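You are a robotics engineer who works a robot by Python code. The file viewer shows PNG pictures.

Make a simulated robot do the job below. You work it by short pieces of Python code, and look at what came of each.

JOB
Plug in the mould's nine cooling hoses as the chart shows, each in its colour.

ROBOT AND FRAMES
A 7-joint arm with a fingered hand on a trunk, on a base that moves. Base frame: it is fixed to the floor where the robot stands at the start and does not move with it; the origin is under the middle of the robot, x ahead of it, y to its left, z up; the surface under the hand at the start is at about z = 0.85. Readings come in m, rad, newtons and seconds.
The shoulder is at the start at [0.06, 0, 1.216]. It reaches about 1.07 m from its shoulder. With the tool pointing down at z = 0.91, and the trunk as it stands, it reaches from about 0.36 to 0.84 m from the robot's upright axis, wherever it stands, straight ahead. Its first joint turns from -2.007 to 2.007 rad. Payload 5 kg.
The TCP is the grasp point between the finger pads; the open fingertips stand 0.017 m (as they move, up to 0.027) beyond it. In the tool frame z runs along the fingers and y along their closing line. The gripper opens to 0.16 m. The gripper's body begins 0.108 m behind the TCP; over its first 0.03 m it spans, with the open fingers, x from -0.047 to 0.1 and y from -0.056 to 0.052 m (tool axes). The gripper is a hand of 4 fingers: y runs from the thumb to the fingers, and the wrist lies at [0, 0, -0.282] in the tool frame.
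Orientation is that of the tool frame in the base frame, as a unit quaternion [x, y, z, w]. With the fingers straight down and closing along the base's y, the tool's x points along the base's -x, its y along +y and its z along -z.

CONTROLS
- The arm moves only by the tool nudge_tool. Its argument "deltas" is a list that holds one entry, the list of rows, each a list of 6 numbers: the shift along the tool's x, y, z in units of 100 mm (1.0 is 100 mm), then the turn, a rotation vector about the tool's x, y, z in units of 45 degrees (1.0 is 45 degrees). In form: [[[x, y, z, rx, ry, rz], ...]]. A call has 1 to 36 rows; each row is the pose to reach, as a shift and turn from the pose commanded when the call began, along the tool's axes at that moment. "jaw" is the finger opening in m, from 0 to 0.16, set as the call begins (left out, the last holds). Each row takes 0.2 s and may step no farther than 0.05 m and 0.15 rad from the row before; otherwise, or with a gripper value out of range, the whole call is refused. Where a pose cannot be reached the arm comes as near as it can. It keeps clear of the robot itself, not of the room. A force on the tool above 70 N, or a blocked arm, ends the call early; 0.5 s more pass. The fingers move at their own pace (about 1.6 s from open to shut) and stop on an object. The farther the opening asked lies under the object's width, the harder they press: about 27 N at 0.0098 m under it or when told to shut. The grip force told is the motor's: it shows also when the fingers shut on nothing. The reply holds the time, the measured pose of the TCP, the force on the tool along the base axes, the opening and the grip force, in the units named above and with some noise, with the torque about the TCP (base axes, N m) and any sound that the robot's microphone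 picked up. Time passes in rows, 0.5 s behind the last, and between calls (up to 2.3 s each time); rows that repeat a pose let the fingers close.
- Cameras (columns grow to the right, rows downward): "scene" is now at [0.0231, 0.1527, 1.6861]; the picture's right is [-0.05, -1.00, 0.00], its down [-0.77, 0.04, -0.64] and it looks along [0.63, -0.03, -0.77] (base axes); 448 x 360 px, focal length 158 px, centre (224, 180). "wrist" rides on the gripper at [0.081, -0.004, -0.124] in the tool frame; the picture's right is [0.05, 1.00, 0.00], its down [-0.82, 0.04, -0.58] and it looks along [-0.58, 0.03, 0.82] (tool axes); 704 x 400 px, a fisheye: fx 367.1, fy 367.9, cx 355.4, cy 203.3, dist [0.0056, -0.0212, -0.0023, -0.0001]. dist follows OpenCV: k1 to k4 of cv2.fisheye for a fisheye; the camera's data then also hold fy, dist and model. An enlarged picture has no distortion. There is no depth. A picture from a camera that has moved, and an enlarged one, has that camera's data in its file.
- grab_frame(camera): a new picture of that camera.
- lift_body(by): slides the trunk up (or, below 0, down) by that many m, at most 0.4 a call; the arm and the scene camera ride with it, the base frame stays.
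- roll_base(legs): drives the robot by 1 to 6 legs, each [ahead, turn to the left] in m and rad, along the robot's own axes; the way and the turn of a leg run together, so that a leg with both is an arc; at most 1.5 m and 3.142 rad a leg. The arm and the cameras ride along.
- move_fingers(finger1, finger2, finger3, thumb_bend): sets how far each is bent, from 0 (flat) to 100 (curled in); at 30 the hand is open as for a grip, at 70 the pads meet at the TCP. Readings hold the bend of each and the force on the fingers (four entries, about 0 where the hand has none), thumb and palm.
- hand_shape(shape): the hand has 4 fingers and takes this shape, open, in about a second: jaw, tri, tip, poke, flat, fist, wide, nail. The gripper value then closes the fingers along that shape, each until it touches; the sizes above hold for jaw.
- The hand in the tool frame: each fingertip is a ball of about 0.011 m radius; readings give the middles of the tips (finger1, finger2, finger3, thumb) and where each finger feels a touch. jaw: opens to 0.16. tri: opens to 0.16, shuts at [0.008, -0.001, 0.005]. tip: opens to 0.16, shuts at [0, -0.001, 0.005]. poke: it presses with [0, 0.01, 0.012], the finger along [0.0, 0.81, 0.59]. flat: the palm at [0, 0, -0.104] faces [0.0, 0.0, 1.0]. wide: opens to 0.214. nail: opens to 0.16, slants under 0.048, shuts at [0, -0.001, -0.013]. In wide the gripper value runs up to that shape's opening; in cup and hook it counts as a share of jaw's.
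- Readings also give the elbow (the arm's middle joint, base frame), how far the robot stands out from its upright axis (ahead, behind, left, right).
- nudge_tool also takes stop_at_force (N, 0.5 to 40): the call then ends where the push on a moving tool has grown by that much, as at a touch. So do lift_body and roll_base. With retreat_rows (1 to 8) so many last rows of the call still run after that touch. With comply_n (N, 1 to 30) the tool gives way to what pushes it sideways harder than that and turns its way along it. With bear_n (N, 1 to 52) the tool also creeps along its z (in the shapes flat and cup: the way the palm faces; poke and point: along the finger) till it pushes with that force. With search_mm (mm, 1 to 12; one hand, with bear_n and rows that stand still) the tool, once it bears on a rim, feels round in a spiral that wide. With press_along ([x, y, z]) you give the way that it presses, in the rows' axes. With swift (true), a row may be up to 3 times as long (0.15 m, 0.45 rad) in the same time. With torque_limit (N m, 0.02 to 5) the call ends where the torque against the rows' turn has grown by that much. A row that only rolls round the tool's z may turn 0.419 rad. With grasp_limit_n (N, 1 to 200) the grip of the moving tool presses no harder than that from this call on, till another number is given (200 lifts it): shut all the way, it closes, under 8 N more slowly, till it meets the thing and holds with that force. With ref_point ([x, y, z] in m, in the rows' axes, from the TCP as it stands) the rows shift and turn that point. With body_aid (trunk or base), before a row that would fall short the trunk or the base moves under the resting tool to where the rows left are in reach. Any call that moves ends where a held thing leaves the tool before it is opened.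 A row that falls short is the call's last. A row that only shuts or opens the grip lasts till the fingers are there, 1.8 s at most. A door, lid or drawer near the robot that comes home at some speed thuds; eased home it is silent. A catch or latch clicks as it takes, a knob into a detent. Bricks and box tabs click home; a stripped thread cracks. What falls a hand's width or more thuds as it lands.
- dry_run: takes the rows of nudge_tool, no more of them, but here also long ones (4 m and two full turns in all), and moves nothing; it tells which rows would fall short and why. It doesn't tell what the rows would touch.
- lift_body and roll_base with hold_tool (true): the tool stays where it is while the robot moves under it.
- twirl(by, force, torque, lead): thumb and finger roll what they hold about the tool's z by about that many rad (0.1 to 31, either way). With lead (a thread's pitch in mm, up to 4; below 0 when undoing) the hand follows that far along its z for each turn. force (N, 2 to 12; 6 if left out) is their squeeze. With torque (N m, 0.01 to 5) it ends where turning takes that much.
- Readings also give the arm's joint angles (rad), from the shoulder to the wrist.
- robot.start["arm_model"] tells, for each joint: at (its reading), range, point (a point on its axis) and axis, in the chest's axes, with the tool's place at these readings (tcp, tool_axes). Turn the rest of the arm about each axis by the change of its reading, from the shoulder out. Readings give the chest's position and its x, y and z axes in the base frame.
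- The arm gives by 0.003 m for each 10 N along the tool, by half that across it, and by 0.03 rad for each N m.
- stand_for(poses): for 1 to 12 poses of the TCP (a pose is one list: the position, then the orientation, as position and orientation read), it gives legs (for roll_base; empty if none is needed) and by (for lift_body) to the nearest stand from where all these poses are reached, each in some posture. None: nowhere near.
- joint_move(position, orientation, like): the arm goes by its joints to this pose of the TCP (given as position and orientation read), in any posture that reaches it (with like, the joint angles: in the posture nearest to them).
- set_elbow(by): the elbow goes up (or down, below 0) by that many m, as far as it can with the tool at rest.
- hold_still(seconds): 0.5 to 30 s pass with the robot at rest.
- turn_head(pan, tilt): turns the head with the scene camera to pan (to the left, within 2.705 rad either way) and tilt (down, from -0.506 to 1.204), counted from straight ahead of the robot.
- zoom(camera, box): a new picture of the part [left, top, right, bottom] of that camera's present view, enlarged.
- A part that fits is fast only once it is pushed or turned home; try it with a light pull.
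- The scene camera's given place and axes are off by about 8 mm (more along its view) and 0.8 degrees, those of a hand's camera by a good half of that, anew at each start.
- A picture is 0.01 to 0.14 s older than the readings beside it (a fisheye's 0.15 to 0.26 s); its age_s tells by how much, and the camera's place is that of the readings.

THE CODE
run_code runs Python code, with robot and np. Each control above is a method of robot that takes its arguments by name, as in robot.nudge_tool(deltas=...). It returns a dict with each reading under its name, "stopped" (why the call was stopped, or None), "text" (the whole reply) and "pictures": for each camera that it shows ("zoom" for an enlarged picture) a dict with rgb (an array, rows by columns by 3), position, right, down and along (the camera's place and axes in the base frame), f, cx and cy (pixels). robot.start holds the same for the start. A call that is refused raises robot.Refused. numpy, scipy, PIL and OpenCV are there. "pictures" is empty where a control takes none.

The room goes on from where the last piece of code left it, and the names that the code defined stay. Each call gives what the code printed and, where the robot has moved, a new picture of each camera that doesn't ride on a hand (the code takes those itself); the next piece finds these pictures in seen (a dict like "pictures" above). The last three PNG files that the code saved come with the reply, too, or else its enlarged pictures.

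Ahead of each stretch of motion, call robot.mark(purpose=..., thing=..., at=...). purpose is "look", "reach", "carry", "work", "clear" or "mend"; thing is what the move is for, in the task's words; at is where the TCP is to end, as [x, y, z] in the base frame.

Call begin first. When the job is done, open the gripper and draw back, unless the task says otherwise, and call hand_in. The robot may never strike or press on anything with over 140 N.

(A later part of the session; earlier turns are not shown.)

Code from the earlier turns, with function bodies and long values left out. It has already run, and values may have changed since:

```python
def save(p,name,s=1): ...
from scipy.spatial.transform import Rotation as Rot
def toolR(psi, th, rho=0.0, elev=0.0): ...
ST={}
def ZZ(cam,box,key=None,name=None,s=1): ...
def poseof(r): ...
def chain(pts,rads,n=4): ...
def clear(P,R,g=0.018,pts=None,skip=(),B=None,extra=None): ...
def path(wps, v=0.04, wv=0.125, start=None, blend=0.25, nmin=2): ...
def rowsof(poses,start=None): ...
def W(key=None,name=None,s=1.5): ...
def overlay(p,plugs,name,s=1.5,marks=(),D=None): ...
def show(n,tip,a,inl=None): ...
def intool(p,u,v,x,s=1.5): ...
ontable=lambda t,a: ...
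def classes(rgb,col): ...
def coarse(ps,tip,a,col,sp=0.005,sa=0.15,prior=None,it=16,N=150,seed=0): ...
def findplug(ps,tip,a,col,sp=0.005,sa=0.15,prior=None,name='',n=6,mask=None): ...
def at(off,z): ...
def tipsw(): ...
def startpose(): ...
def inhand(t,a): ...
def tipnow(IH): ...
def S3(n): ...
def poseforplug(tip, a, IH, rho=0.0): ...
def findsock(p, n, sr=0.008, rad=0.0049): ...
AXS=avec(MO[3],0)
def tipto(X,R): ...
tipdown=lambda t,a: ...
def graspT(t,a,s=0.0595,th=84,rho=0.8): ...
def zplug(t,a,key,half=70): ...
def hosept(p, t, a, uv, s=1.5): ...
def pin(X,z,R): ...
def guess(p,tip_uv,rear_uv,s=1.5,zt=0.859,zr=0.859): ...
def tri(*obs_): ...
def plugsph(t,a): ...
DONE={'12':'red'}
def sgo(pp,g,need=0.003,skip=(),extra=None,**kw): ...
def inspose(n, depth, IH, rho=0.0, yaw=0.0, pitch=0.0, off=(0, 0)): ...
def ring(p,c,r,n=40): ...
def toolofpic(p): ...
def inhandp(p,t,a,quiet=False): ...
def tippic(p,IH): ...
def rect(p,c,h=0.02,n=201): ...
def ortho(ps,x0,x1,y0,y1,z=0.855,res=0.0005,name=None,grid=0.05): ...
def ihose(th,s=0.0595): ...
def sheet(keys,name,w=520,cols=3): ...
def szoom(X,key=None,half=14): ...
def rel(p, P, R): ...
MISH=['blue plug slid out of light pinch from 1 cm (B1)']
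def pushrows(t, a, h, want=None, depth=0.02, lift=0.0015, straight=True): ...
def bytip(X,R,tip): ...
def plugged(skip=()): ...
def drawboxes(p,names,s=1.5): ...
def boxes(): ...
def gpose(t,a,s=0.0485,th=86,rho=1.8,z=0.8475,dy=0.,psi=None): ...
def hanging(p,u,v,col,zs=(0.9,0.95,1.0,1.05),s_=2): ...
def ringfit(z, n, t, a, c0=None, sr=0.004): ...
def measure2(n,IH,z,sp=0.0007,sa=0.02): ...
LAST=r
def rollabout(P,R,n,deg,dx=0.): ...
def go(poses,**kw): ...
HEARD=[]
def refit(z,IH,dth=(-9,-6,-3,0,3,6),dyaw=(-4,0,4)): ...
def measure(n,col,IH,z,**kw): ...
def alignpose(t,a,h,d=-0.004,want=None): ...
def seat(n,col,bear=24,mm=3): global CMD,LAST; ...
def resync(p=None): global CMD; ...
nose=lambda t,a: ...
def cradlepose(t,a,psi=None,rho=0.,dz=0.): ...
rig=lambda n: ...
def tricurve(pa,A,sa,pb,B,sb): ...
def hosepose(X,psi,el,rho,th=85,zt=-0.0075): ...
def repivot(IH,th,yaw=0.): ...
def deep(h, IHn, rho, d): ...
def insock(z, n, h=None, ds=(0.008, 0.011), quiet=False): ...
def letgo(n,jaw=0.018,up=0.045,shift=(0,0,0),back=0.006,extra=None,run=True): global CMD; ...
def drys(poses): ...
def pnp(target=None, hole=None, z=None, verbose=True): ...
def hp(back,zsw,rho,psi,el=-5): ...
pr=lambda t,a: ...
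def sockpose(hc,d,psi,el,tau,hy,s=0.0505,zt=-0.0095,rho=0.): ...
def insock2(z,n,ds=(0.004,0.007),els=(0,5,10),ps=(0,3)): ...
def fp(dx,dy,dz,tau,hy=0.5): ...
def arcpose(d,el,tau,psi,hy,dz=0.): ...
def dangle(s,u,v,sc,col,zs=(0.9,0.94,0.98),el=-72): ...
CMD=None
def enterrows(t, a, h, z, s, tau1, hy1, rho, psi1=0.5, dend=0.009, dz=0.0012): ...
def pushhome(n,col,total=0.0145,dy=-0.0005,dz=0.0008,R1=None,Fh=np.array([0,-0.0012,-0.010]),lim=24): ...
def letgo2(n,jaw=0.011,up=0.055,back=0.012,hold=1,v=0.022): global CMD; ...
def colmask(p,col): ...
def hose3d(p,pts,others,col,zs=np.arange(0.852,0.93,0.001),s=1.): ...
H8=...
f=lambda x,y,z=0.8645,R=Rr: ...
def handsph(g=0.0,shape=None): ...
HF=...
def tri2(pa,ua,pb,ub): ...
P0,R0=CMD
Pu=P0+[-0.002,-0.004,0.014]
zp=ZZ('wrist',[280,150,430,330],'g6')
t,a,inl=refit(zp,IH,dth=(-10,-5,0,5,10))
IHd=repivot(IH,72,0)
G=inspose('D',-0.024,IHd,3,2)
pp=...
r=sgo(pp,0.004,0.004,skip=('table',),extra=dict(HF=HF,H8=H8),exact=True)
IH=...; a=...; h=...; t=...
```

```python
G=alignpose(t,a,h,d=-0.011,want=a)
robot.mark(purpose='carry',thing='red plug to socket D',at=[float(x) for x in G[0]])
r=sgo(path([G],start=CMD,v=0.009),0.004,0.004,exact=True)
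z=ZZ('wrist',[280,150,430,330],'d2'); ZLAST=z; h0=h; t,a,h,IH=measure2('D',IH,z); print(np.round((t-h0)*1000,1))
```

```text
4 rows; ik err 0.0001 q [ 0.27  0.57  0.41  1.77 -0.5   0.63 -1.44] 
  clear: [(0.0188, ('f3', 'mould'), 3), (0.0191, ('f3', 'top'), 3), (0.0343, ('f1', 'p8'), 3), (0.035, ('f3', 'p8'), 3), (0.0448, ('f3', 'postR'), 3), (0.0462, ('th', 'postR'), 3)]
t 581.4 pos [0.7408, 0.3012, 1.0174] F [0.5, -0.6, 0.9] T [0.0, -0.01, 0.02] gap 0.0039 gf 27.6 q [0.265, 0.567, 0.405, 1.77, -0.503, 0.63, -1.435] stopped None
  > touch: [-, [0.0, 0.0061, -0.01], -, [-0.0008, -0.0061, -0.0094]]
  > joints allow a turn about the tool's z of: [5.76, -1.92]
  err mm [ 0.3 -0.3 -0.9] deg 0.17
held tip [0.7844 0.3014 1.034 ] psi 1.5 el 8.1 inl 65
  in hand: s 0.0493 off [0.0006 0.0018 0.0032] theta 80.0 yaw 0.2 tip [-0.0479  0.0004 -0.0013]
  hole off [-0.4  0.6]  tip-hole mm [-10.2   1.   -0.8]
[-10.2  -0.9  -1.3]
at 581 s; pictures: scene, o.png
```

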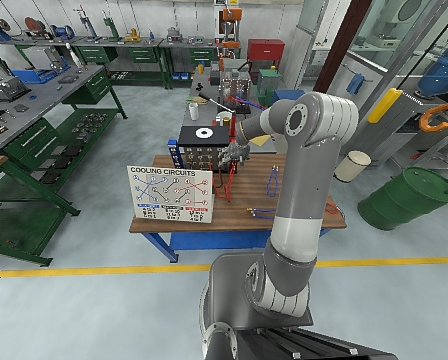

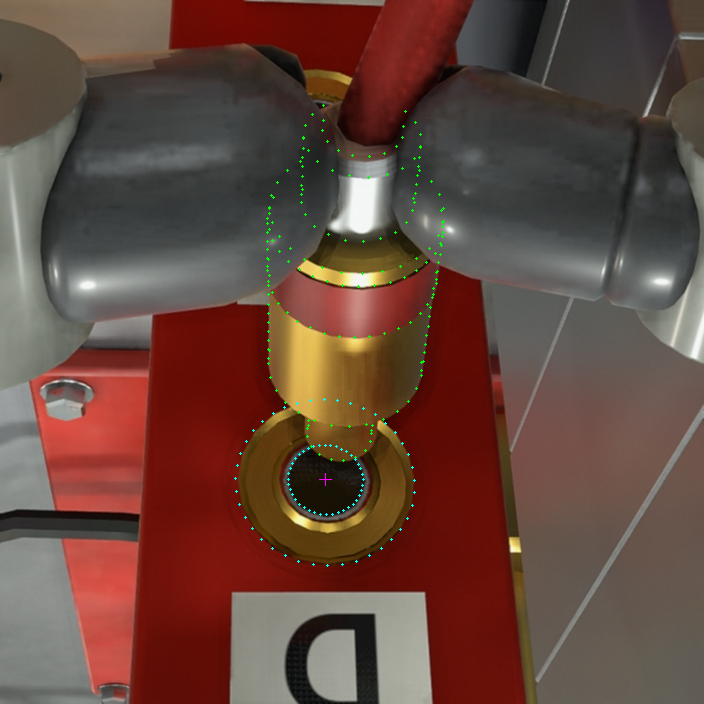

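```python
pp=enterrows(t,a,h+[0,0,0.0003],z,0.050,21,4.5,3)
robot.mark(purpose='work',thing='push red plug into socket D',at=[float(x) for x in pp[-1][0]+AXS*0.006])
r=sgo(pp,0.004,0.001,exact=True,stop_at_force=13)
if r: tipsw(); z=ZZ('wrist',[280,150,430,330],'d3'); t,a,h=insock2(z,'D')
```

```text
6 rows; ik err 0.0001 q [ 0.29  0.58  0.43  1.75 -0.5   0.6  -1.48] 
  clear: [(0.0044, ('f3', 'mould'), 3), (0.0045, ('f3', 'top'), 5), (0.0266, ('th', 'postR'), 5), (0.0273, ('f1', 'p8'), 3), (0.0305, ('f2', 'top'), 5), (0.0317, ('f2', 'postR'), 5)]
t 583.1 pos [0.7566, 0.2992, 1.0254] F [-4.8, -2.0, -6.9] T [0.03, 0.15, -0.12] gap 0.0032 gf 27.0 q [0.291, 0.579, 0.426, 1.749, -0.497, 0.599, -1.478] stopped None
  > touch: [-, [-0.0028, 0.0052, -0.007], -, [-0.0034, -0.0055, -0.0063]]
  > joints allow a turn about the tool's z of: [5.934, -1.92]
  err mm [-3.1 -2.4 -2.5] deg 0.58
[[0.0297, 0.0939, 0.004], [0.0006, 0.0127, -0.0111], [-0.03, 0.0955, 0.0048], [0.0005, -0.0154, -0.0141]] [0.1, 25.5, 0.1, 0.1, 30.7, 0.0] z [1.0161, 1.0362, 1.0364, 1.0376]
  hole off [ 1.2 -0.2]
  depth 6.0 psi 2.7 el 1.9 inl 55
  depth 2.9 psi 3.6 el -1.1 inl 33
  depth 6.6 psi 1.7 el 5.0 inl 33
  in hand: s 0.0496 off [0.0009 0.0019 0.0027] theta 71.4 yaw -1.4 tip [-0.0462 -0.0008  0.0055]
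at 583 s; pictures: scene, o.png
```

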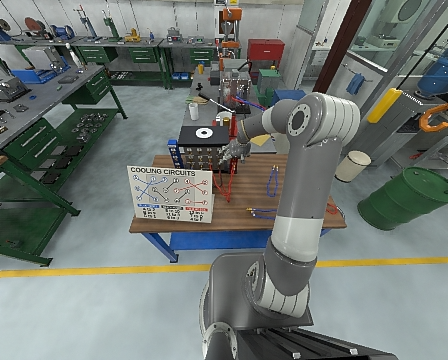

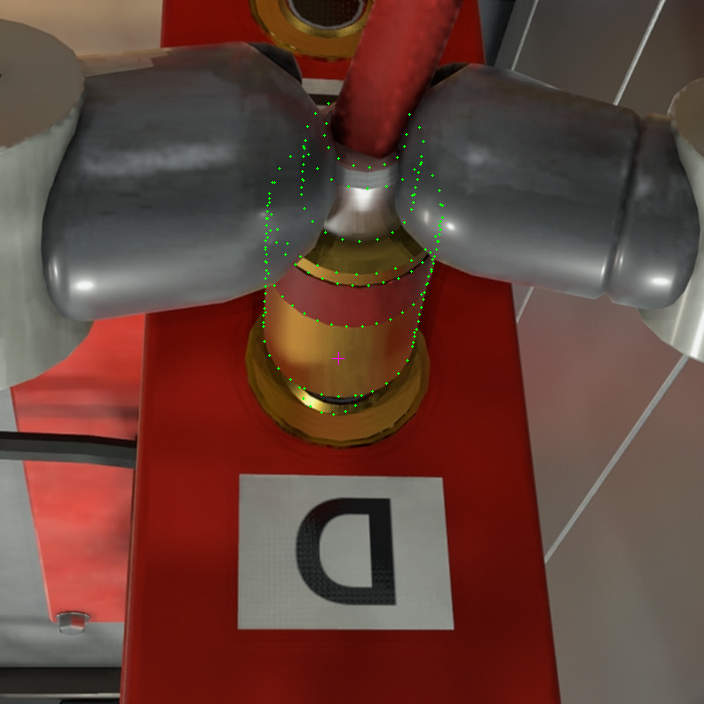

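```python
robot.mark(purpose='work',thing='push red plug into socket D',at=[float(x) for x in CMD[0]+AXS*0.005])
ok=pushhome('D','red',total=0.0135,dy=-0.001,dz=-0.002,R1=toolR(5.2,69,3),lim=22); print(ok,HEARD[-2:])
z=ZZ('wrist',[280,150,430,330],'d4','z.png')
```

```text
t 585.0 pos [0.7599, 0.2984, 1.0211] F [-8.3, -0.3, 2.6] T [-0.03, -0.02, -0.11] gap 0.0033 gf 26.9 q [0.295, 0.595, 0.429, 1.731, -0.497, 0.609, -1.491] stopped stopped in row 5: the force on the tool changed by as much as was asked; the commanded pose now lies on the row's line, as far along as the tool got
  > touch: [-, [-0.0017, 0.0055, -0.0078], -, [-0.004, -0.0067, -0.008]]
  > joints allow a turn about the tool's z of: [5.934, -1.745]
  > stopped in row 5: the force on the tool changed by as much as was asked; the commanded pose now lies on the row's line, as far along as the tool got
  err mm [-13.2  -2.2  -4.8] deg 1.03
[[0.0297, 0.0939, 0.004], [0.0006, 0.0127, -0.0111], [-0.03, 0.0955, 0.0048], [0.0005, -0.0154, -0.0141]] [0.0, 24.7, 0.1, 0.0, 27.3, 0.1] z [1.0123, 1.032, 1.0323, 1.0333]
False [(480.1, 'heard: snap'), (512.0, 'heard: thud')]
at 585 s; pictures: scene, z.png
```

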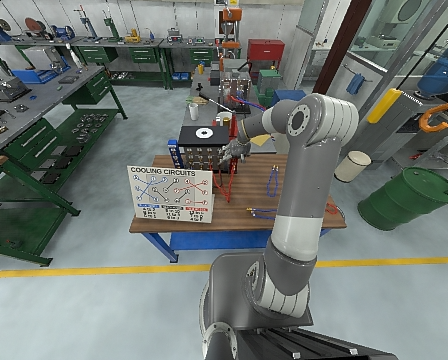

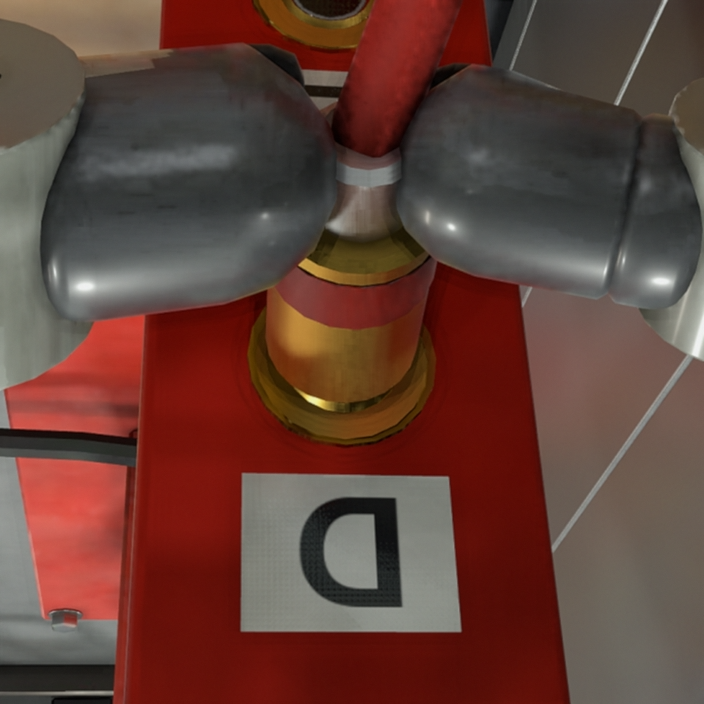

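```python
t,a,h=insock2(z,'D',ds=(0.007,0.010,0.013),els=(-3,2,7,12),ps=(0,4))
s_=szoom(S3('D')-AXS*0.02,'s',half=8); save(s_,'s.png',1.5)
P,R=poseof(LAST); print('pinch',P+R@np.array([0,-0.0003,-0.0103]),'hole',h)
```

```text
hole off [0.6 0.4]
  depth 9.0 psi 3.3 el 3.2 inl 52
  depth 9.0 psi 3.3 el 3.2 inl 52
  depth 8.7 psi 3.7 el 0.4 inl 41
  in hand: s 0.0490 off [0.0007 0.0019 0.0026] theta 73.0 yaw -1.0 tip [-0.0461 -0.0004  0.0039]
pinch [0.7564 0.2973 1.0307] hole [0.7947 0.3014 1.0345]
at 585 s; pictures: o.png, s.png
```

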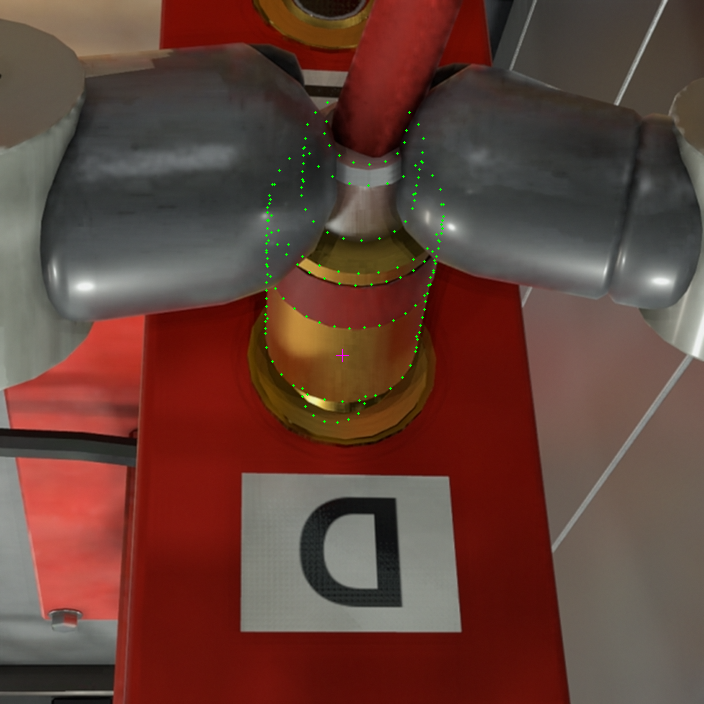

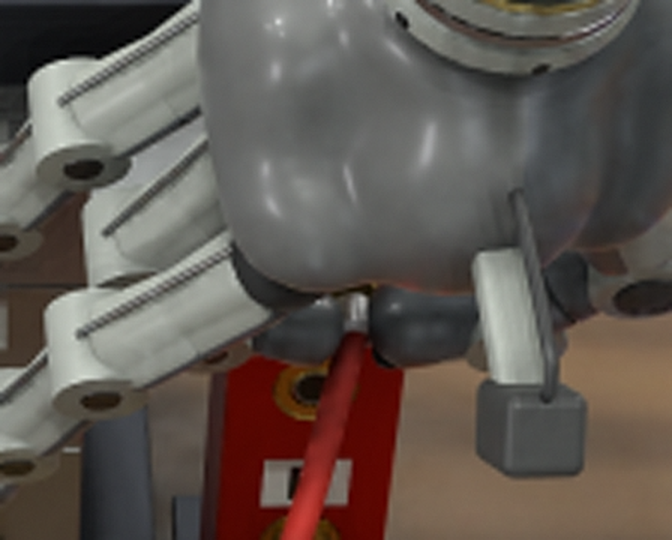

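```python
P0,R0=poseof(LAST); CMD=(P0,R0); Fh=np.array([0,-0.0003,-0.0103]); F0=P0+R0@Fh; R1=Rot.from_euler('z',-1.0,degrees=True).as_matrix()@R0; n0=len(HEARD)
robot.mark(purpose='work',thing='push red plug into socket D',at=[float(x) for x in P0+AXS*0.005])
pp=[(F0+np.array([dx,dy,dz])-R1@Fh,R1) for dx,dy,dz in((0.001,0.0016,0.0014),(0.0035,0.0026,0.0024),(0.006,0.003,0.003),(0.0085,0.003,0.0035),(0.0105,0.003,0.004))]
r=go(pp,exact=True,stop_at_force=20); tipsw(); print(HEARD[n0:])
if any('snap' in x[1] for x in HEARD[n0:]): DONE['D']='red'
z=ZZ('wrist',[280,150,430,330],'d5'); t,a,h=insock2(z,'D',ds=(0.010,0.013),els=(-3,2,7),ps=(0,3))
```

```text
t 586.3 pos [0.7648, 0.2991, 1.0225] F [-22.9, -4.4, -2.5] T [-0.01, -0.08, 0.3] gap 0.0032 gf 27.6 q [0.279, 0.606, 0.421, 1.705, -0.504, 0.634, -1.487] stopped None
  > touch: [-, [-0.002, 0.0062, -0.0084], [-0.0368, 0.1028, 0.0112], [-0.005, -0.0069, -0.0072]]
  > joints allow a turn about the tool's z of: [5.76, -1.745]
  > heard: snap
  err mm [-5.6 -2.2 -2.6] deg 0.50
[[0.0297, 0.0939, 0.004], [0.0006, 0.0127, -0.0111], [-0.03, 0.0955, 0.0048], [0.0005, -0.0154, -0.0141]] [0.1, 25.0, 5.1, 0.1, 32.2, 0.0] z [1.0138, 1.0334, 1.0335, 1.0347]
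[(586.3, 'heard: snap')]
  hole off [1.2 0.8]
  depth 13.6 psi 2.3 el 3.0 inl 51
  depth 13.6 psi 2.4 el 3.0 inl 50
  depth 13.2 psi 4.2 el -5.4 inl 36
  in hand: s 0.0491 off [0.0008 0.0019 0.0027] theta 73.1 yaw -1.3 tip [-0.0462 -0.0007  0.0039]
at 586 s; pictures: scene, o.png
```

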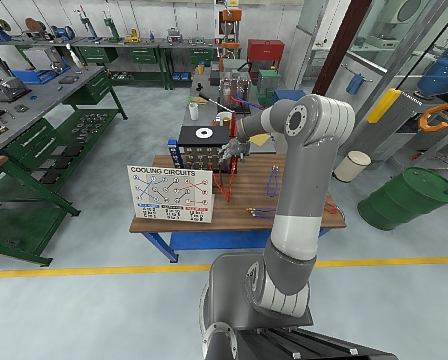

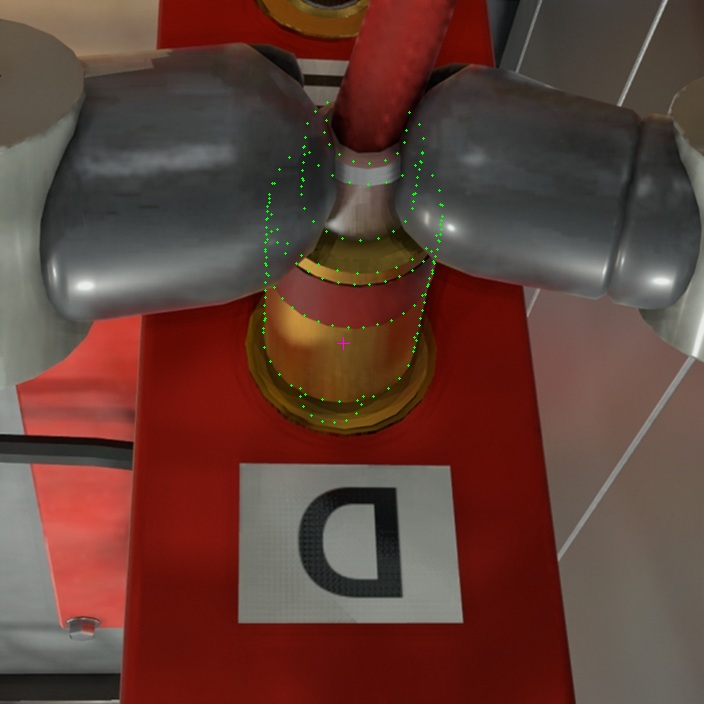

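```python
MISH.append('idle finger touched mould face (5 N) at D')
n0=len(HEARD); r=letgo2('D',jaw=0.02,up=0.05,back=0.03); print(HEARD[n0:],DONE)
W('v18','w.png',1.2)
sA=ZZ('scene',[200,130,350,250],'sA'); sB=ZZ('scene',[250,150,380,255],'sB'); s0=ZZ('scene',[160,130,280,226],'s0'); save(s0,'s.png',2)
ortho([sB,sA],0.38,0.92,-0.34,0.32,name='or.png',res=0.0006)
```

```text
t 590.1 pos [0.7178, 0.2968, 1.0727] F [0.8, -0.6, -0.1] T [0.0, -0.01, 0.06] gap 0.0209 gf 0.0 q [0.361, 0.429, 0.487, 1.85, -0.44, 0.656, -1.531] stopped None
  > joints allow a turn about the tool's z of: [5.934, -1.745]
  err mm [ 2.8 -0.1  1.5] deg 0.34
[[0.0308, 0.1255, -0.0149], [-0.0008, 0.021, -0.0123], [-0.0299, 0.1247, -0.0141], [0.0003, -0.023, -0.0141]] [0.0, 0.0, 0.0, 0.0, 0.0, 0.1] z [1.0825, 1.0856, 1.1027, 1.0846]
[] {'12': 'red', 'F': 'red', '9': 'blue', '11': 'black', '8': 'black', '10': 'black', '5': 'black', '7': 'red', 'D': 'red'}
at 590 s; pictures: scene, w.png, s.png, or.png
```

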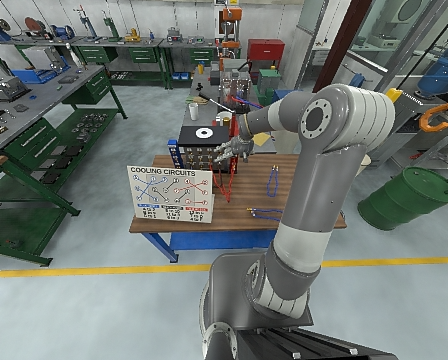

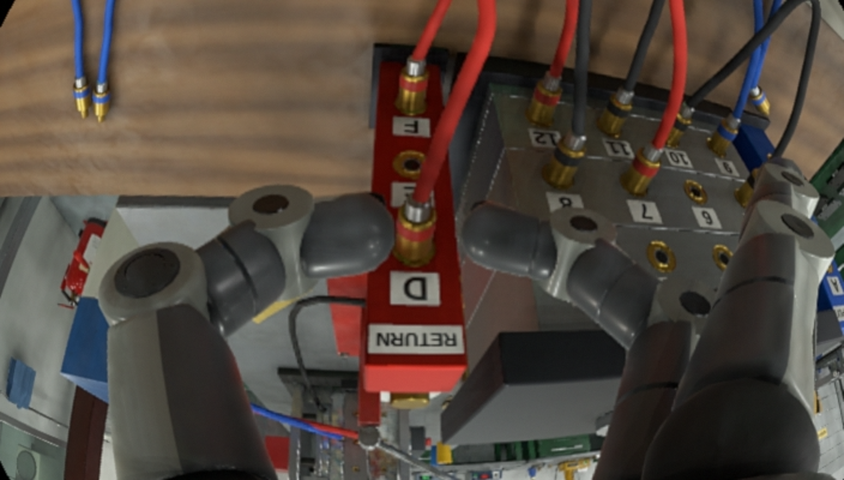

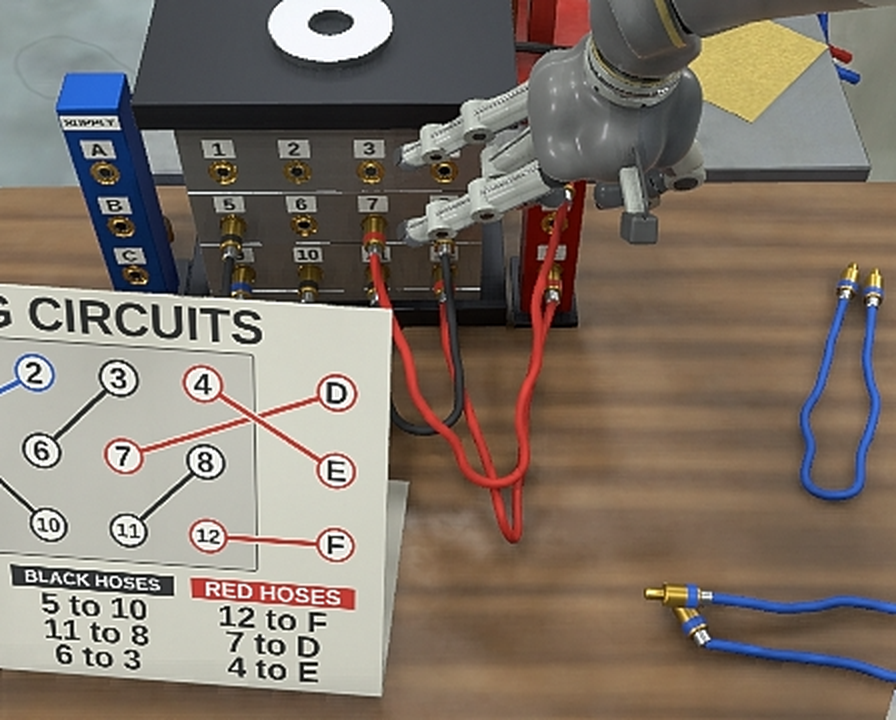

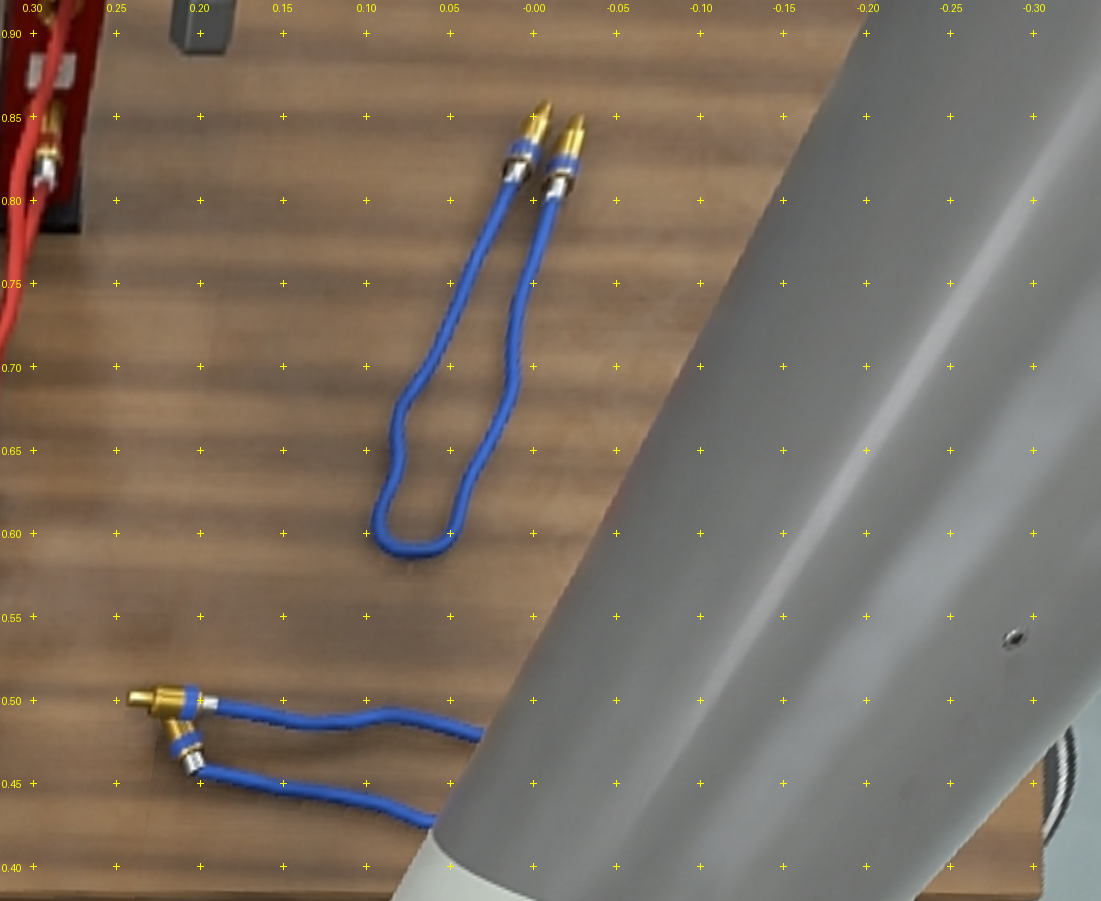

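```python
Pv=np.array([0.585,-0.06,1.02]); Rv=toolR(20,86,2)
robot.mark(purpose='reach',thing='last red hose',at=[0.62,-0.06,0.86])
pp=path([(np.array([0.67,0.2,1.08]),toolR(8,76,3)),(Pv,Rv)],start=CMD,v=0.042)
drys(pp); r=sgo(pp,0.02,0.008,exact=True)
w=W('a1','w.png',1.5); ortho([w],0.44,0.85,-0.33,0.12,name='or.png',res=0.0005)
```

```text
dry: every row is in reach
11 rows; ik err 0.0000 q [ 0.98  0.6   0.48  1.69 -0.52  1.06 -2.63] 
  clear: [(0.0517, ('f2', 'pD'), 0), (0.0534, ('f3', 'top'), 0), (0.0608, ('th', 'pD'), 0), (0.0655, ('f3', 'mould'), 0), (0.0767, ('f2', 'top'), 0), (0.0812, ('th', 'postR'), 0)]
t 592.8 pos [0.5896, -0.0602, 1.0206] F [-0.8, -1.1, 0.1] T [-0.01, -0.01, 0.02] gap 0.0209 gf 0.1 q [0.976, 0.607, 0.475, 1.676, -0.52, 1.063, -2.632] stopped None
  > joints allow a turn about the tool's z of: [6.283, -0.524]
  err mm [ 4.6 -0.2  0.6] deg 0.33
at 593 s; pictures: scene, w.png, or.png
```

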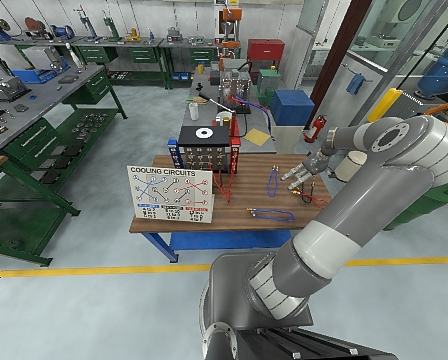

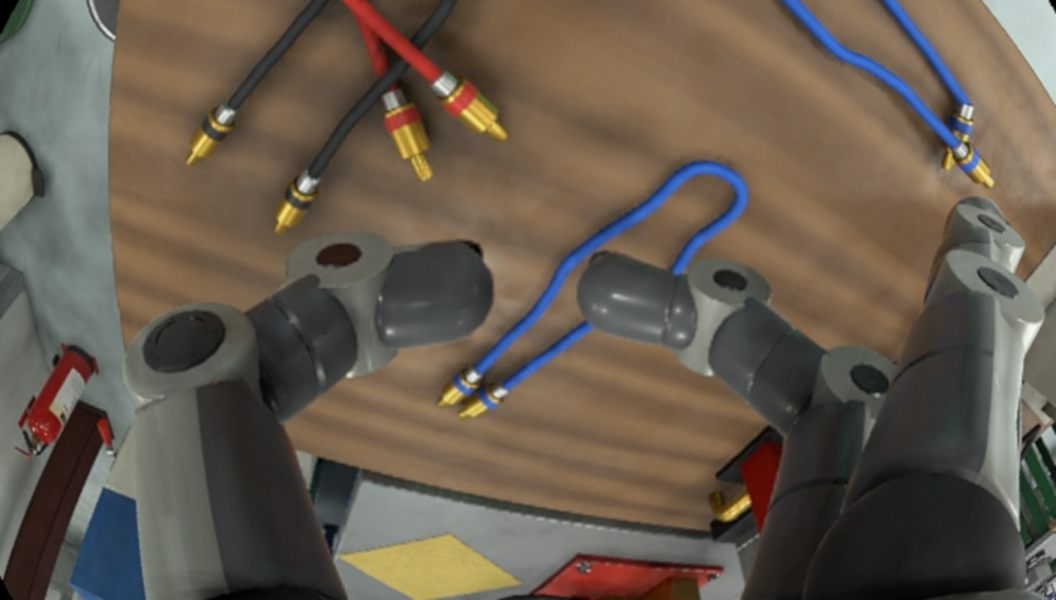

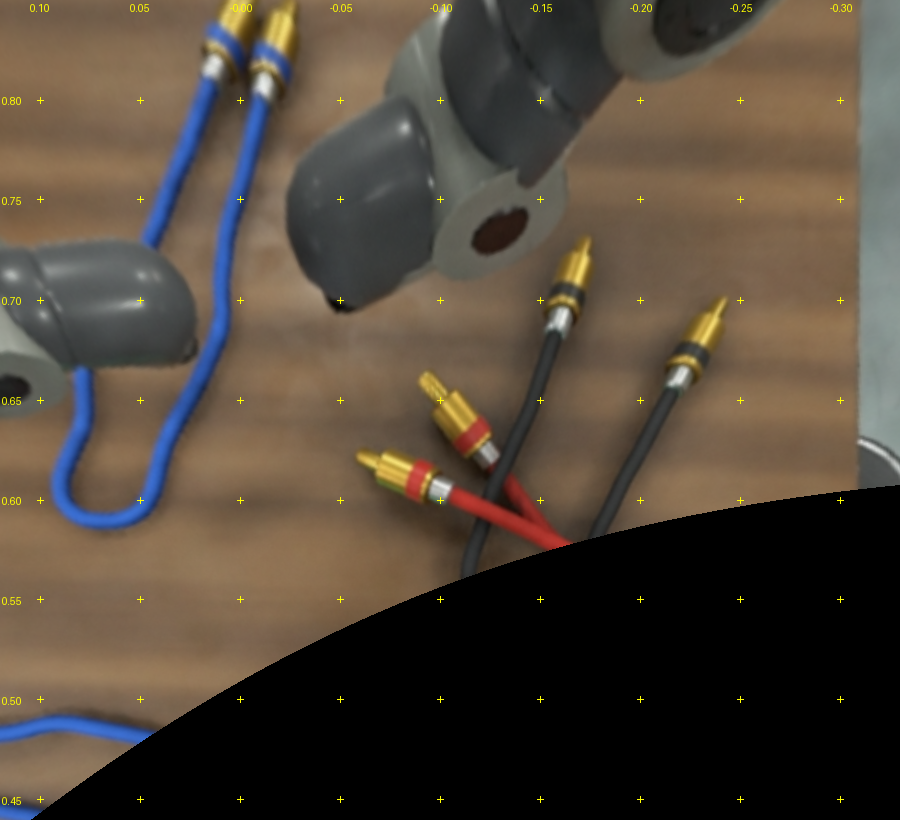

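```python
z1=ZZ('wrist',[220,0,360,130],'a1z'); z2=ZZ('wrist',[100,0,260,170],'a1k')
s_=szoom(np.array([0.57,-0.17,0.86]),'s',half=24); save(s_,'s.png',2)
sheet(['a1z','a1k'],'z.png',w=700,cols=2)
```

```text
at 593 s; pictures: s.png, z.png
```

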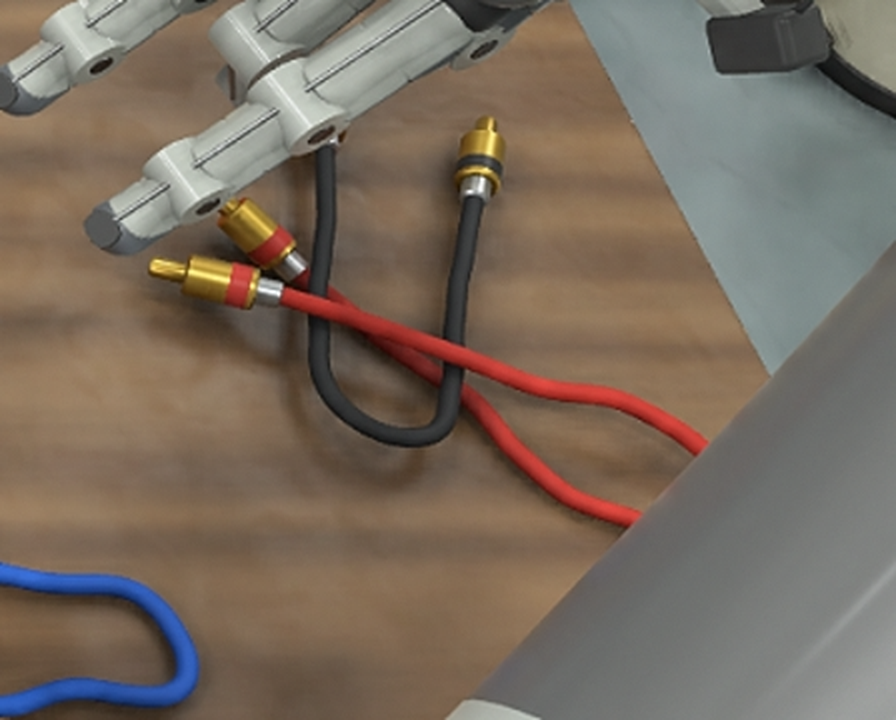

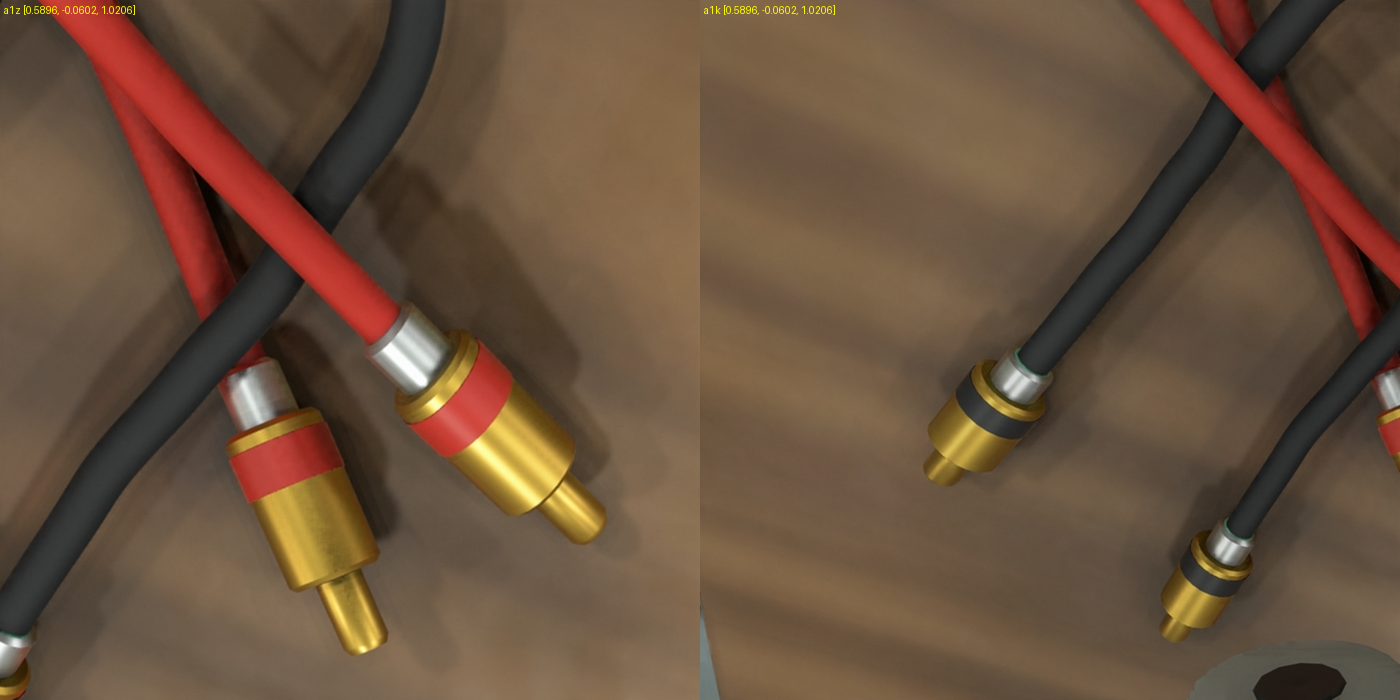

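```python
sR=szoom(np.array([0.615,-0.115,0.865]),'sR',half=9)
z1=ST['a1z']; k=700/704
def g2(p,tip,rear,zt=0.86,zr=0.865): return guess(p,tip,rear,k,zt,zr)
t,a=g2(z1,(595,535),(392,328),0.862,0.872); t,a=findplug([z1,sR],t,a,'red',name='R3top',sp=0.005); R3t=(t,a)
t,a=g2(z1,(367,648),(248,365),0.868,0.856); t,a=findplug([z1,sR],t,a,'red',name='R3bot',sp=0.005); R3b=(t,a)
overlay(sR,[R3t,R3b],'o.png',1.5)
print('top'); Xt=hose3d(z1,[(370,305),(300,240),(230,172),(160,103),(90,35)],[sR,ST['s']],'red',zs=np.arange(0.852,0.90,0.0005),s=k)
print(np.round([R3t[0]-R3t[1]*s for s in(0.052,0.065,0.08,0.10,0.12)],4))
print('bot'); Xb=hose3d(z1,[(210,285),(180,205),(145,130)],[sR],'red',zs=np.arange(0.852,0.90,0.0005),s=k)
print(np.round([R3b[0]-R3b[1]*s for s in(0.052,0.065,0.08,0.10,0.12)],4))
print('K'); Xk=hose3d(z1,[(410,40),(370,130),(270,280),(200,360),(110,460),(40,570)],[sR],'black',zs=np.arange(0.852,0.90,0.0005),s=k)
```

```text
len 0.05155876422015186
R3top tip [ 0.6213 -0.0593  0.8588] psi 63.7 el -11.2 inl (179, 1800)
len 0.052049054793198886
R3bot tip [ 0.6557 -0.0911  0.8686] psi 44.0 el 17.0 inl (165, 1547)
top
(370, 305) [ 0.596  -0.1079  0.8705] score 4.0 [0.87, 0.869]
(300, 240) [ 0.5915 -0.1209  0.8685] score 4.0 [0.868, 0.868]
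(230, 172) [ 0.5863 -0.1334  0.868 ] score 4.0 [0.867, 0.868]
(160, 103) [ 0.5827 -0.1462  0.862 ] score 4.0 [0.861, 0.862]
(90, 35) [ 0.5801 -0.1598  0.852 ] score 4.0 [0.852, 0.852]
[[ 0.5987 -0.1051  0.8689]
 [ 0.593  -0.1165  0.8714]
 [ 0.5865 -0.1297  0.8744]
 [ 0.5778 -0.1473  0.8782]
 [ 0.5691 -0.1649  0.8821]]
bot
(210, 285) [ 0.6072 -0.1339  0.858 ] score 1.5 [0.858]
(180, 205) [ 0.5988 -0.1419  0.852 ] score 4.0 [0.852]
(145, 130) [ 0.5889 -0.1487  0.856 ] score 4.0 [0.856]
[[ 0.6199 -0.1257  0.8534]
 [ 0.611  -0.1343  0.8496]
 [ 0.6006 -0.1443  0.8452]
 [ 0.5869 -0.1576  0.8393]
 [ 0.5731 -0.1708  0.8335]]
K
(410, 40) [ 0.56   -0.1134  0.8595] score 4.0 [0.859]
(370, 130) [ 0.5741 -0.1156  0.86  ] score 4.0 [0.86]
(270, 280) [ 0.5993 -0.1239  0.868 ] score 1.5 [0.868]
(200, 360) [ 0.6203 -0.1329  0.857 ] score 3.0 [0.857]
(110, 460) [ 0.6433 -0.1438  0.858 ] score 3.4 [0.858]
(40, 570) [ 0.6686 -0.1518  0.859 ] score 4.0 [0.859]
at 593 s; pictures: o.png
```

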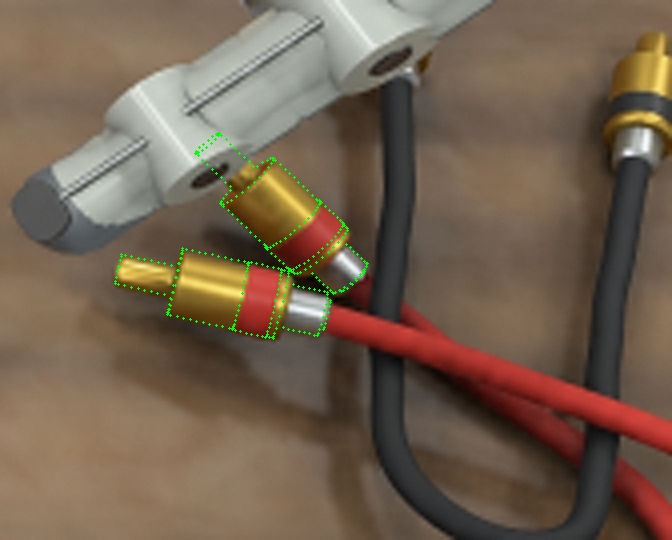

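```python
t,a=R3t; X=t-a*0.060
HK=chain([[0.685,-0.158,0.859],[0.6433,-0.1438,0.860],[0.618,-0.132,0.862],[0.592,-0.121,0.864],[0.574,-0.1156,0.864],[0.555,-0.114,0.864],[0.535,-0.135,0.864],[0.54,-0.16,0.864],[0.575,-0.178,0.864],[0.65,-0.215,0.858]],[.004]*10,4)
exr=dict(HK=HK,R3b=plugsph(*R3b))
for psi in (64,56,48):
    for rho in (0,5):
        G=hosepose(X,psi,-11,rho,85,zt=-0.0075); print(psi,rho,np.round(G[0],4),clear(*G,0.02,extra=exr)[:5])
    r=robot.dry_run(deltas=[rowsof(path([(G[0]+[0,0,0.05],G[1]),G]))]); print(r['text'][:400])
print(robot.start['arm_model'])
```

```text
64 0 [ 0.5935 -0.1121  0.863 ] [(0.0011, 'th', 'HK'), (0.0016, 'th', 'R3b'), (0.0039, 'f2', 'HK'), (0.0141, 'f3', 'table'), (0.0148, 'th', 'table')]
64 5 [ 0.593  -0.1118  0.8632] [(-0.0006, 'th', 'HK'), (-0.0005, 'th', 'R3b'), (0.0052, 'f2', 'HK'), (0.0129, 'th', 'table'), (0.0171, 'f2', 'table')]
would fall short: row 9 (row 9: joint 7 at its end (1 is at the shoulder); short by 0.016 m and 0.017 rad; another posture of the arm reaches the last pose; with body_aid the robot looks for a place from which the rows are in reach)
fingertips at the last pose, as now bent (base frame): [[0.47, -0.082, 0.893], [0.575, -0.102, 0.877], [0.496, -0.028, 0.886], [0.614, -0.122, 0.875]]
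56 0 [ 0.5935 -0.1119  0.863 ] [(-0.0002, 'th', 'HK'), (0.0042, 'th', 'R3b'), (0.0062, 'f2', 'HK'), (0.0141, 'f3', 'table'), (0.0148, 'th', 'table')]
56 5 [ 0.593  -0.1115  0.8632] [(-0.0021, 'th', 'HK'), (0.0025, 'th', 'R3b'), (0.0074, 'f2', 'HK'), (0.0129, 'th', 'table'), (0.0171, 'f2', 'table')]
every row is in reach
fingertips at the last pose, as now bent (base frame): [[0.475, -0.065, 0.893], [0.577, -0.099, 0.877], [0.509, -0.015, 0.886], [0.613, -0.124, 0.875]]
48 0 [ 0.5936 -0.1117  0.863 ] [(-0.001, 'th', 'HK'), (0.0067, 'th', 'R3b'), (0.0085, 'f2', 'HK'), (0.0141, 'f3', 'table'), (0.0148, 'th', 'table')]
48 5 [ 0.5931 -0.1112  0.8632] [(-0.0029, 'th', 'HK'), (0.0048, 'th', 'R3b'), (0.0096, 'f2', 'HK'), (0.0129, 'th', 'table'), (0.0171, 'f2', 'table')]
every row is in reach
fingertips at the last pose, as now bent (base frame): [[0.483, -0.048, 0.893], [0.579, -0.097, 0.877], [0.523, -0.004, 0.886], [0.611, -0.127, 0.875]]
{'at': [0.54856, 0.08884, 0.08308, 1.52856, -0.59149, 1.84621, -2.62044], 'range': [[-1.95477, 1.95477], [-0.31416, 2.70526], [-2.56563, 2.56563], [0.03491, 2.56563], [-2.86234, 2.86234], [-2.86234, 2.86234], [-3.00197, 3.00197]], 'point': [[0.06, 0.0, -0.0999], [0.06, 0.0, 0.0001], [0.0687, -0.0054, 0.1157], [0.1244, -0.0356, 0.3819], [0.2382, -0.0931, 0.4156], [0.4769, -0.2129, 0.4032], [0.4769, -0.2129, 0.3332]], 'axis': [[0.0, 0.0, -1.0], [0.5215, 0.8532, 0.0], [0.0757, -0.0463, 0.9961], [0.4492, 0.8934, 0.0074], [0.8926, -0.4484, -0.0463], [0.751, 0.4311, -0.5002], [0.0, 0.0, -1.0]], 'slides': [False, False, False, False, False, False, False], 'tcp': [0.4769, -0.2129, 0.1215], 'tool_axes': [[-1.0, -0.0001, 0.0], [-0.0001, 1.0, 0.0], [0.0, 0.0, -1.0]]}
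at 593 s; pictures: scene
```

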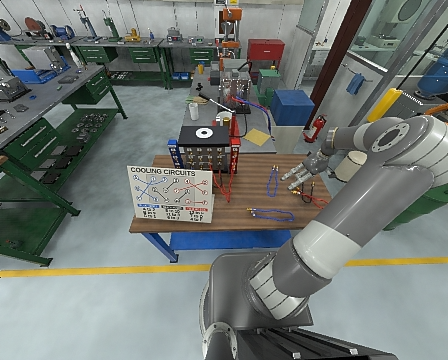

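```python
G=hosepose(X,55,-8,-1,85,zt=-0.009); pre=(G[0]+[0,0,0.026],G[1])
robot.mark(purpose='reach',thing='last red hose, behind its top plug',at=[float(x) for x in G[0]])
pp=path([(G[0]+[0,0.005,0.075],G[1]),pre],start=CMD,v=0.035)
drys(pp); r=sgo(pp,0.02,0.004,extra=exr,exact=True)
if r:
    zp=zplug(t,a,'a2z',80); t,a=findplug([zp],t,a,'red',name='R3top',sp=0.002); overlay(zp,[(t,a)],'o.png',1); inhandp(zp,t,a); W('a2','w.png',1.2)
```

```text
dry: every row is in reach
8 rows; ik err 0.0002 q [ 0.95  0.89  0.46  1.58 -0.83  0.92 -2.99] 
  clear: [(0.0236, ('th', 'HK'), 7), (0.0252, ('f2', 'HK'), 7), (0.0264, ('th', 'R3b'), 7), (0.0381, ('f3', 'table'), 7), (0.0394, ('f2', 'table'), 7), (0.0397, ('th', 'table'), 7)]
t 595.0 pos [0.5982, -0.1108, 0.8879] F [0.2, 0.0, -0.2] T [-0.02, 0.02, -0.02] gap 0.0209 gf 0.1 q [0.941, 0.901, 0.461, 1.564, -0.833, 0.939, -2.991] stopped None
  > joints allow a turn about the tool's z of: [6.283, 0.0]
  err mm [4.4 0.9 0.4] deg 0.22
R3top tip [ 0.6208 -0.0584  0.8611] psi 63.3 el -10.3 inl (117, 594)
  in hand: s 0.0638 off [0.0042 0.0035 0.0293] theta 82.8 yaw 8.2 tip [-0.0584  0.0112  0.0242]
at 595 s; pictures: scene, o.png, w.png
```

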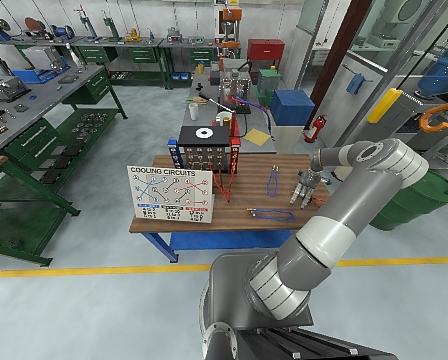

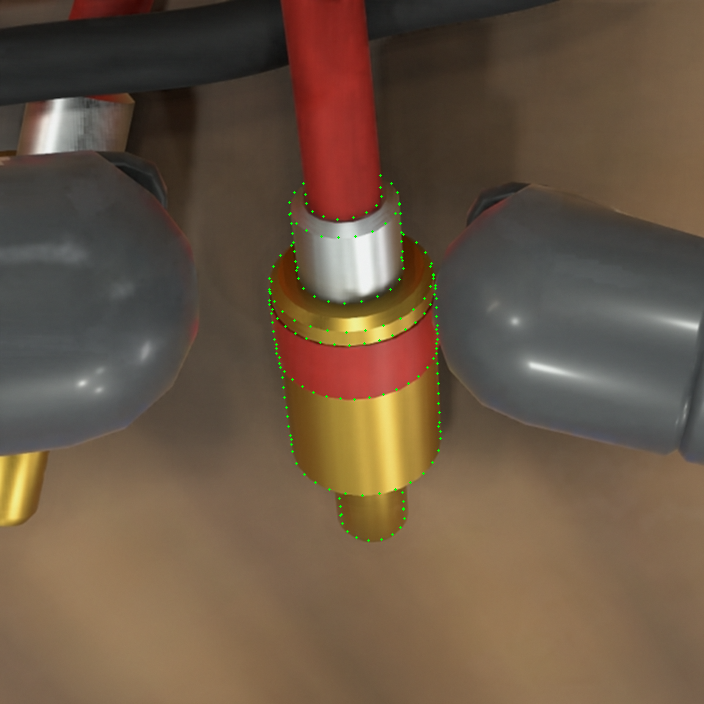

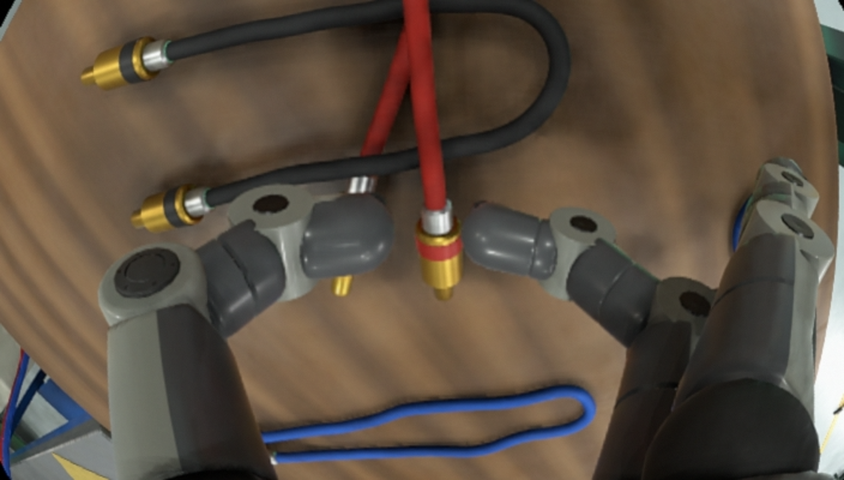

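```python
X=t-a*0.0598; X[2]=0.8712; G=rel(zp,*hosepose(X,53,-8,-1,85,zt=-0.009))
robot.mark(purpose='reach',thing='last red hose, behind its top plug',at=[float(x) for x in G[0]])
r=go(path([G],start=CMD,v=0.012),exact=True,stop_at_force=8,quiet=True); print(r['stopped'],r['position'],r['force'])
if not r['stopped']:
    r=go([G]*4,exact=True,jaw=0.0); tipsw()
    z=ZZ('wrist',[280,150,430,330],'a3'); t,a,inl=refit(z,ihose(83,0.06)); show('held',t,a,inl); IH=inhandp(z,t,a); overlay(z,[(t,a)],'o.png',1)
```

```text
None [0.5942, -0.1108, 0.8636] [1.1, 0.2, 1.9]
t 599.0 pos [0.5937, -0.1104, 0.8638] F [-0.3, -0.5, 3.3] T [0.19, 0.13, 0.05] gap 0.0001 gf 26.7 q [0.934, 0.937, 0.44, 1.567, -0.834, 0.89, -2.937] stopped None
  > mean force: [0.42, -0.51, 2.55]
  > touch: [-, [-0.0064, 0.0039, -0.007], [-0.0309, 0.103, 0.0098], [-0.008, -0.0051, -0.0032]]
  > joints allow a turn about the tool's z of: [6.283, -0.175]
  err mm [3.8 0.5 2.8] deg 0.22
[[0.0294, 0.0987, 0.0022], [0.0002, 0.0092, -0.0114], [-0.0296, 0.1031, 0.0011], [0.0001, -0.0142, -0.0138]] [0.0, 4.4, 2.4, 0.1, 5.7, 0.0] z [0.8613, 0.875, 0.8594, 0.8778]
held tip [ 0.6276 -0.0635  0.8582] psi 53.9 el -12.9 inl 46
  in hand: s 0.0604 off [0.0008 0.0013 0.0043] theta 79.9 yaw 0.6 tip [-0.0586  0.0005  0.0019]
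at 599 s; pictures: scene, o.png
```

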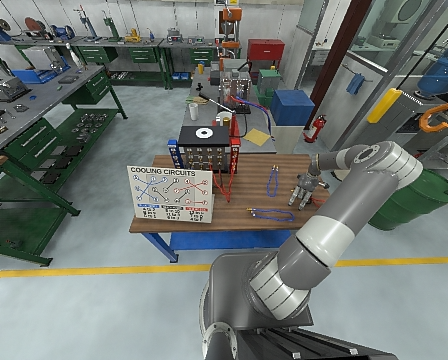

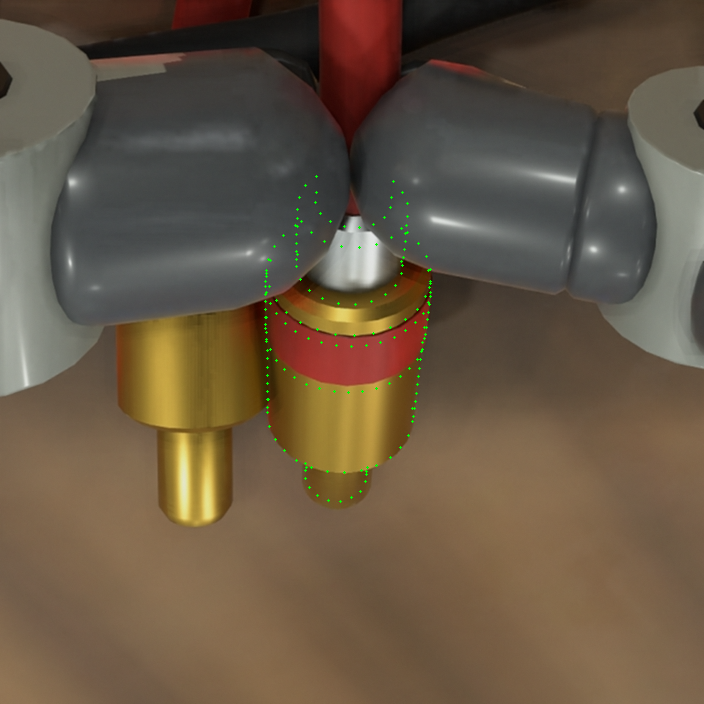

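```python
res=[]
for dz in (0,0.003,0.006):
    for dx in (0,-0.002):
        ih=(IH[0]+np.array([dx,0,dz]),IH[1]); res.append(refit(z,ih,dth=(-3,0,3,6),dyaw=(0,)))
res.sort(key=lambda o:-o[2])
for t,a,inl in res[:3]: show('held',t,a,inl); ih=inhandp(z,t,a)
t,a,inl=res[0]; overlay(z,[(t,a)],'o.png',1); W('a4','w.png',1.5)
```

```text
held tip [ 0.6276 -0.0635  0.8598] psi 53.7 el -9.4 inl 80
  in hand: s 0.0597 off [0.0008 0.0015 0.0065] theta 83.4 yaw 0.4 tip [-0.0586  0.0004  0.0003]
held tip [ 0.6276 -0.0635  0.8598] psi 53.7 el -9.4 inl 80
  in hand: s 0.0597 off [0.0008 0.0015 0.0065] theta 83.4 yaw 0.4 tip [-0.0586  0.0004  0.0003]
held tip [ 0.6276 -0.0635  0.8598] psi 53.7 el -9.4 inl 80
  in hand: s 0.0597 off [0.0008 0.0015 0.0065] theta 83.4 yaw 0.4 tip [-0.0585  0.0004  0.0003]
at 599 s; pictures: o.png, w.png
```

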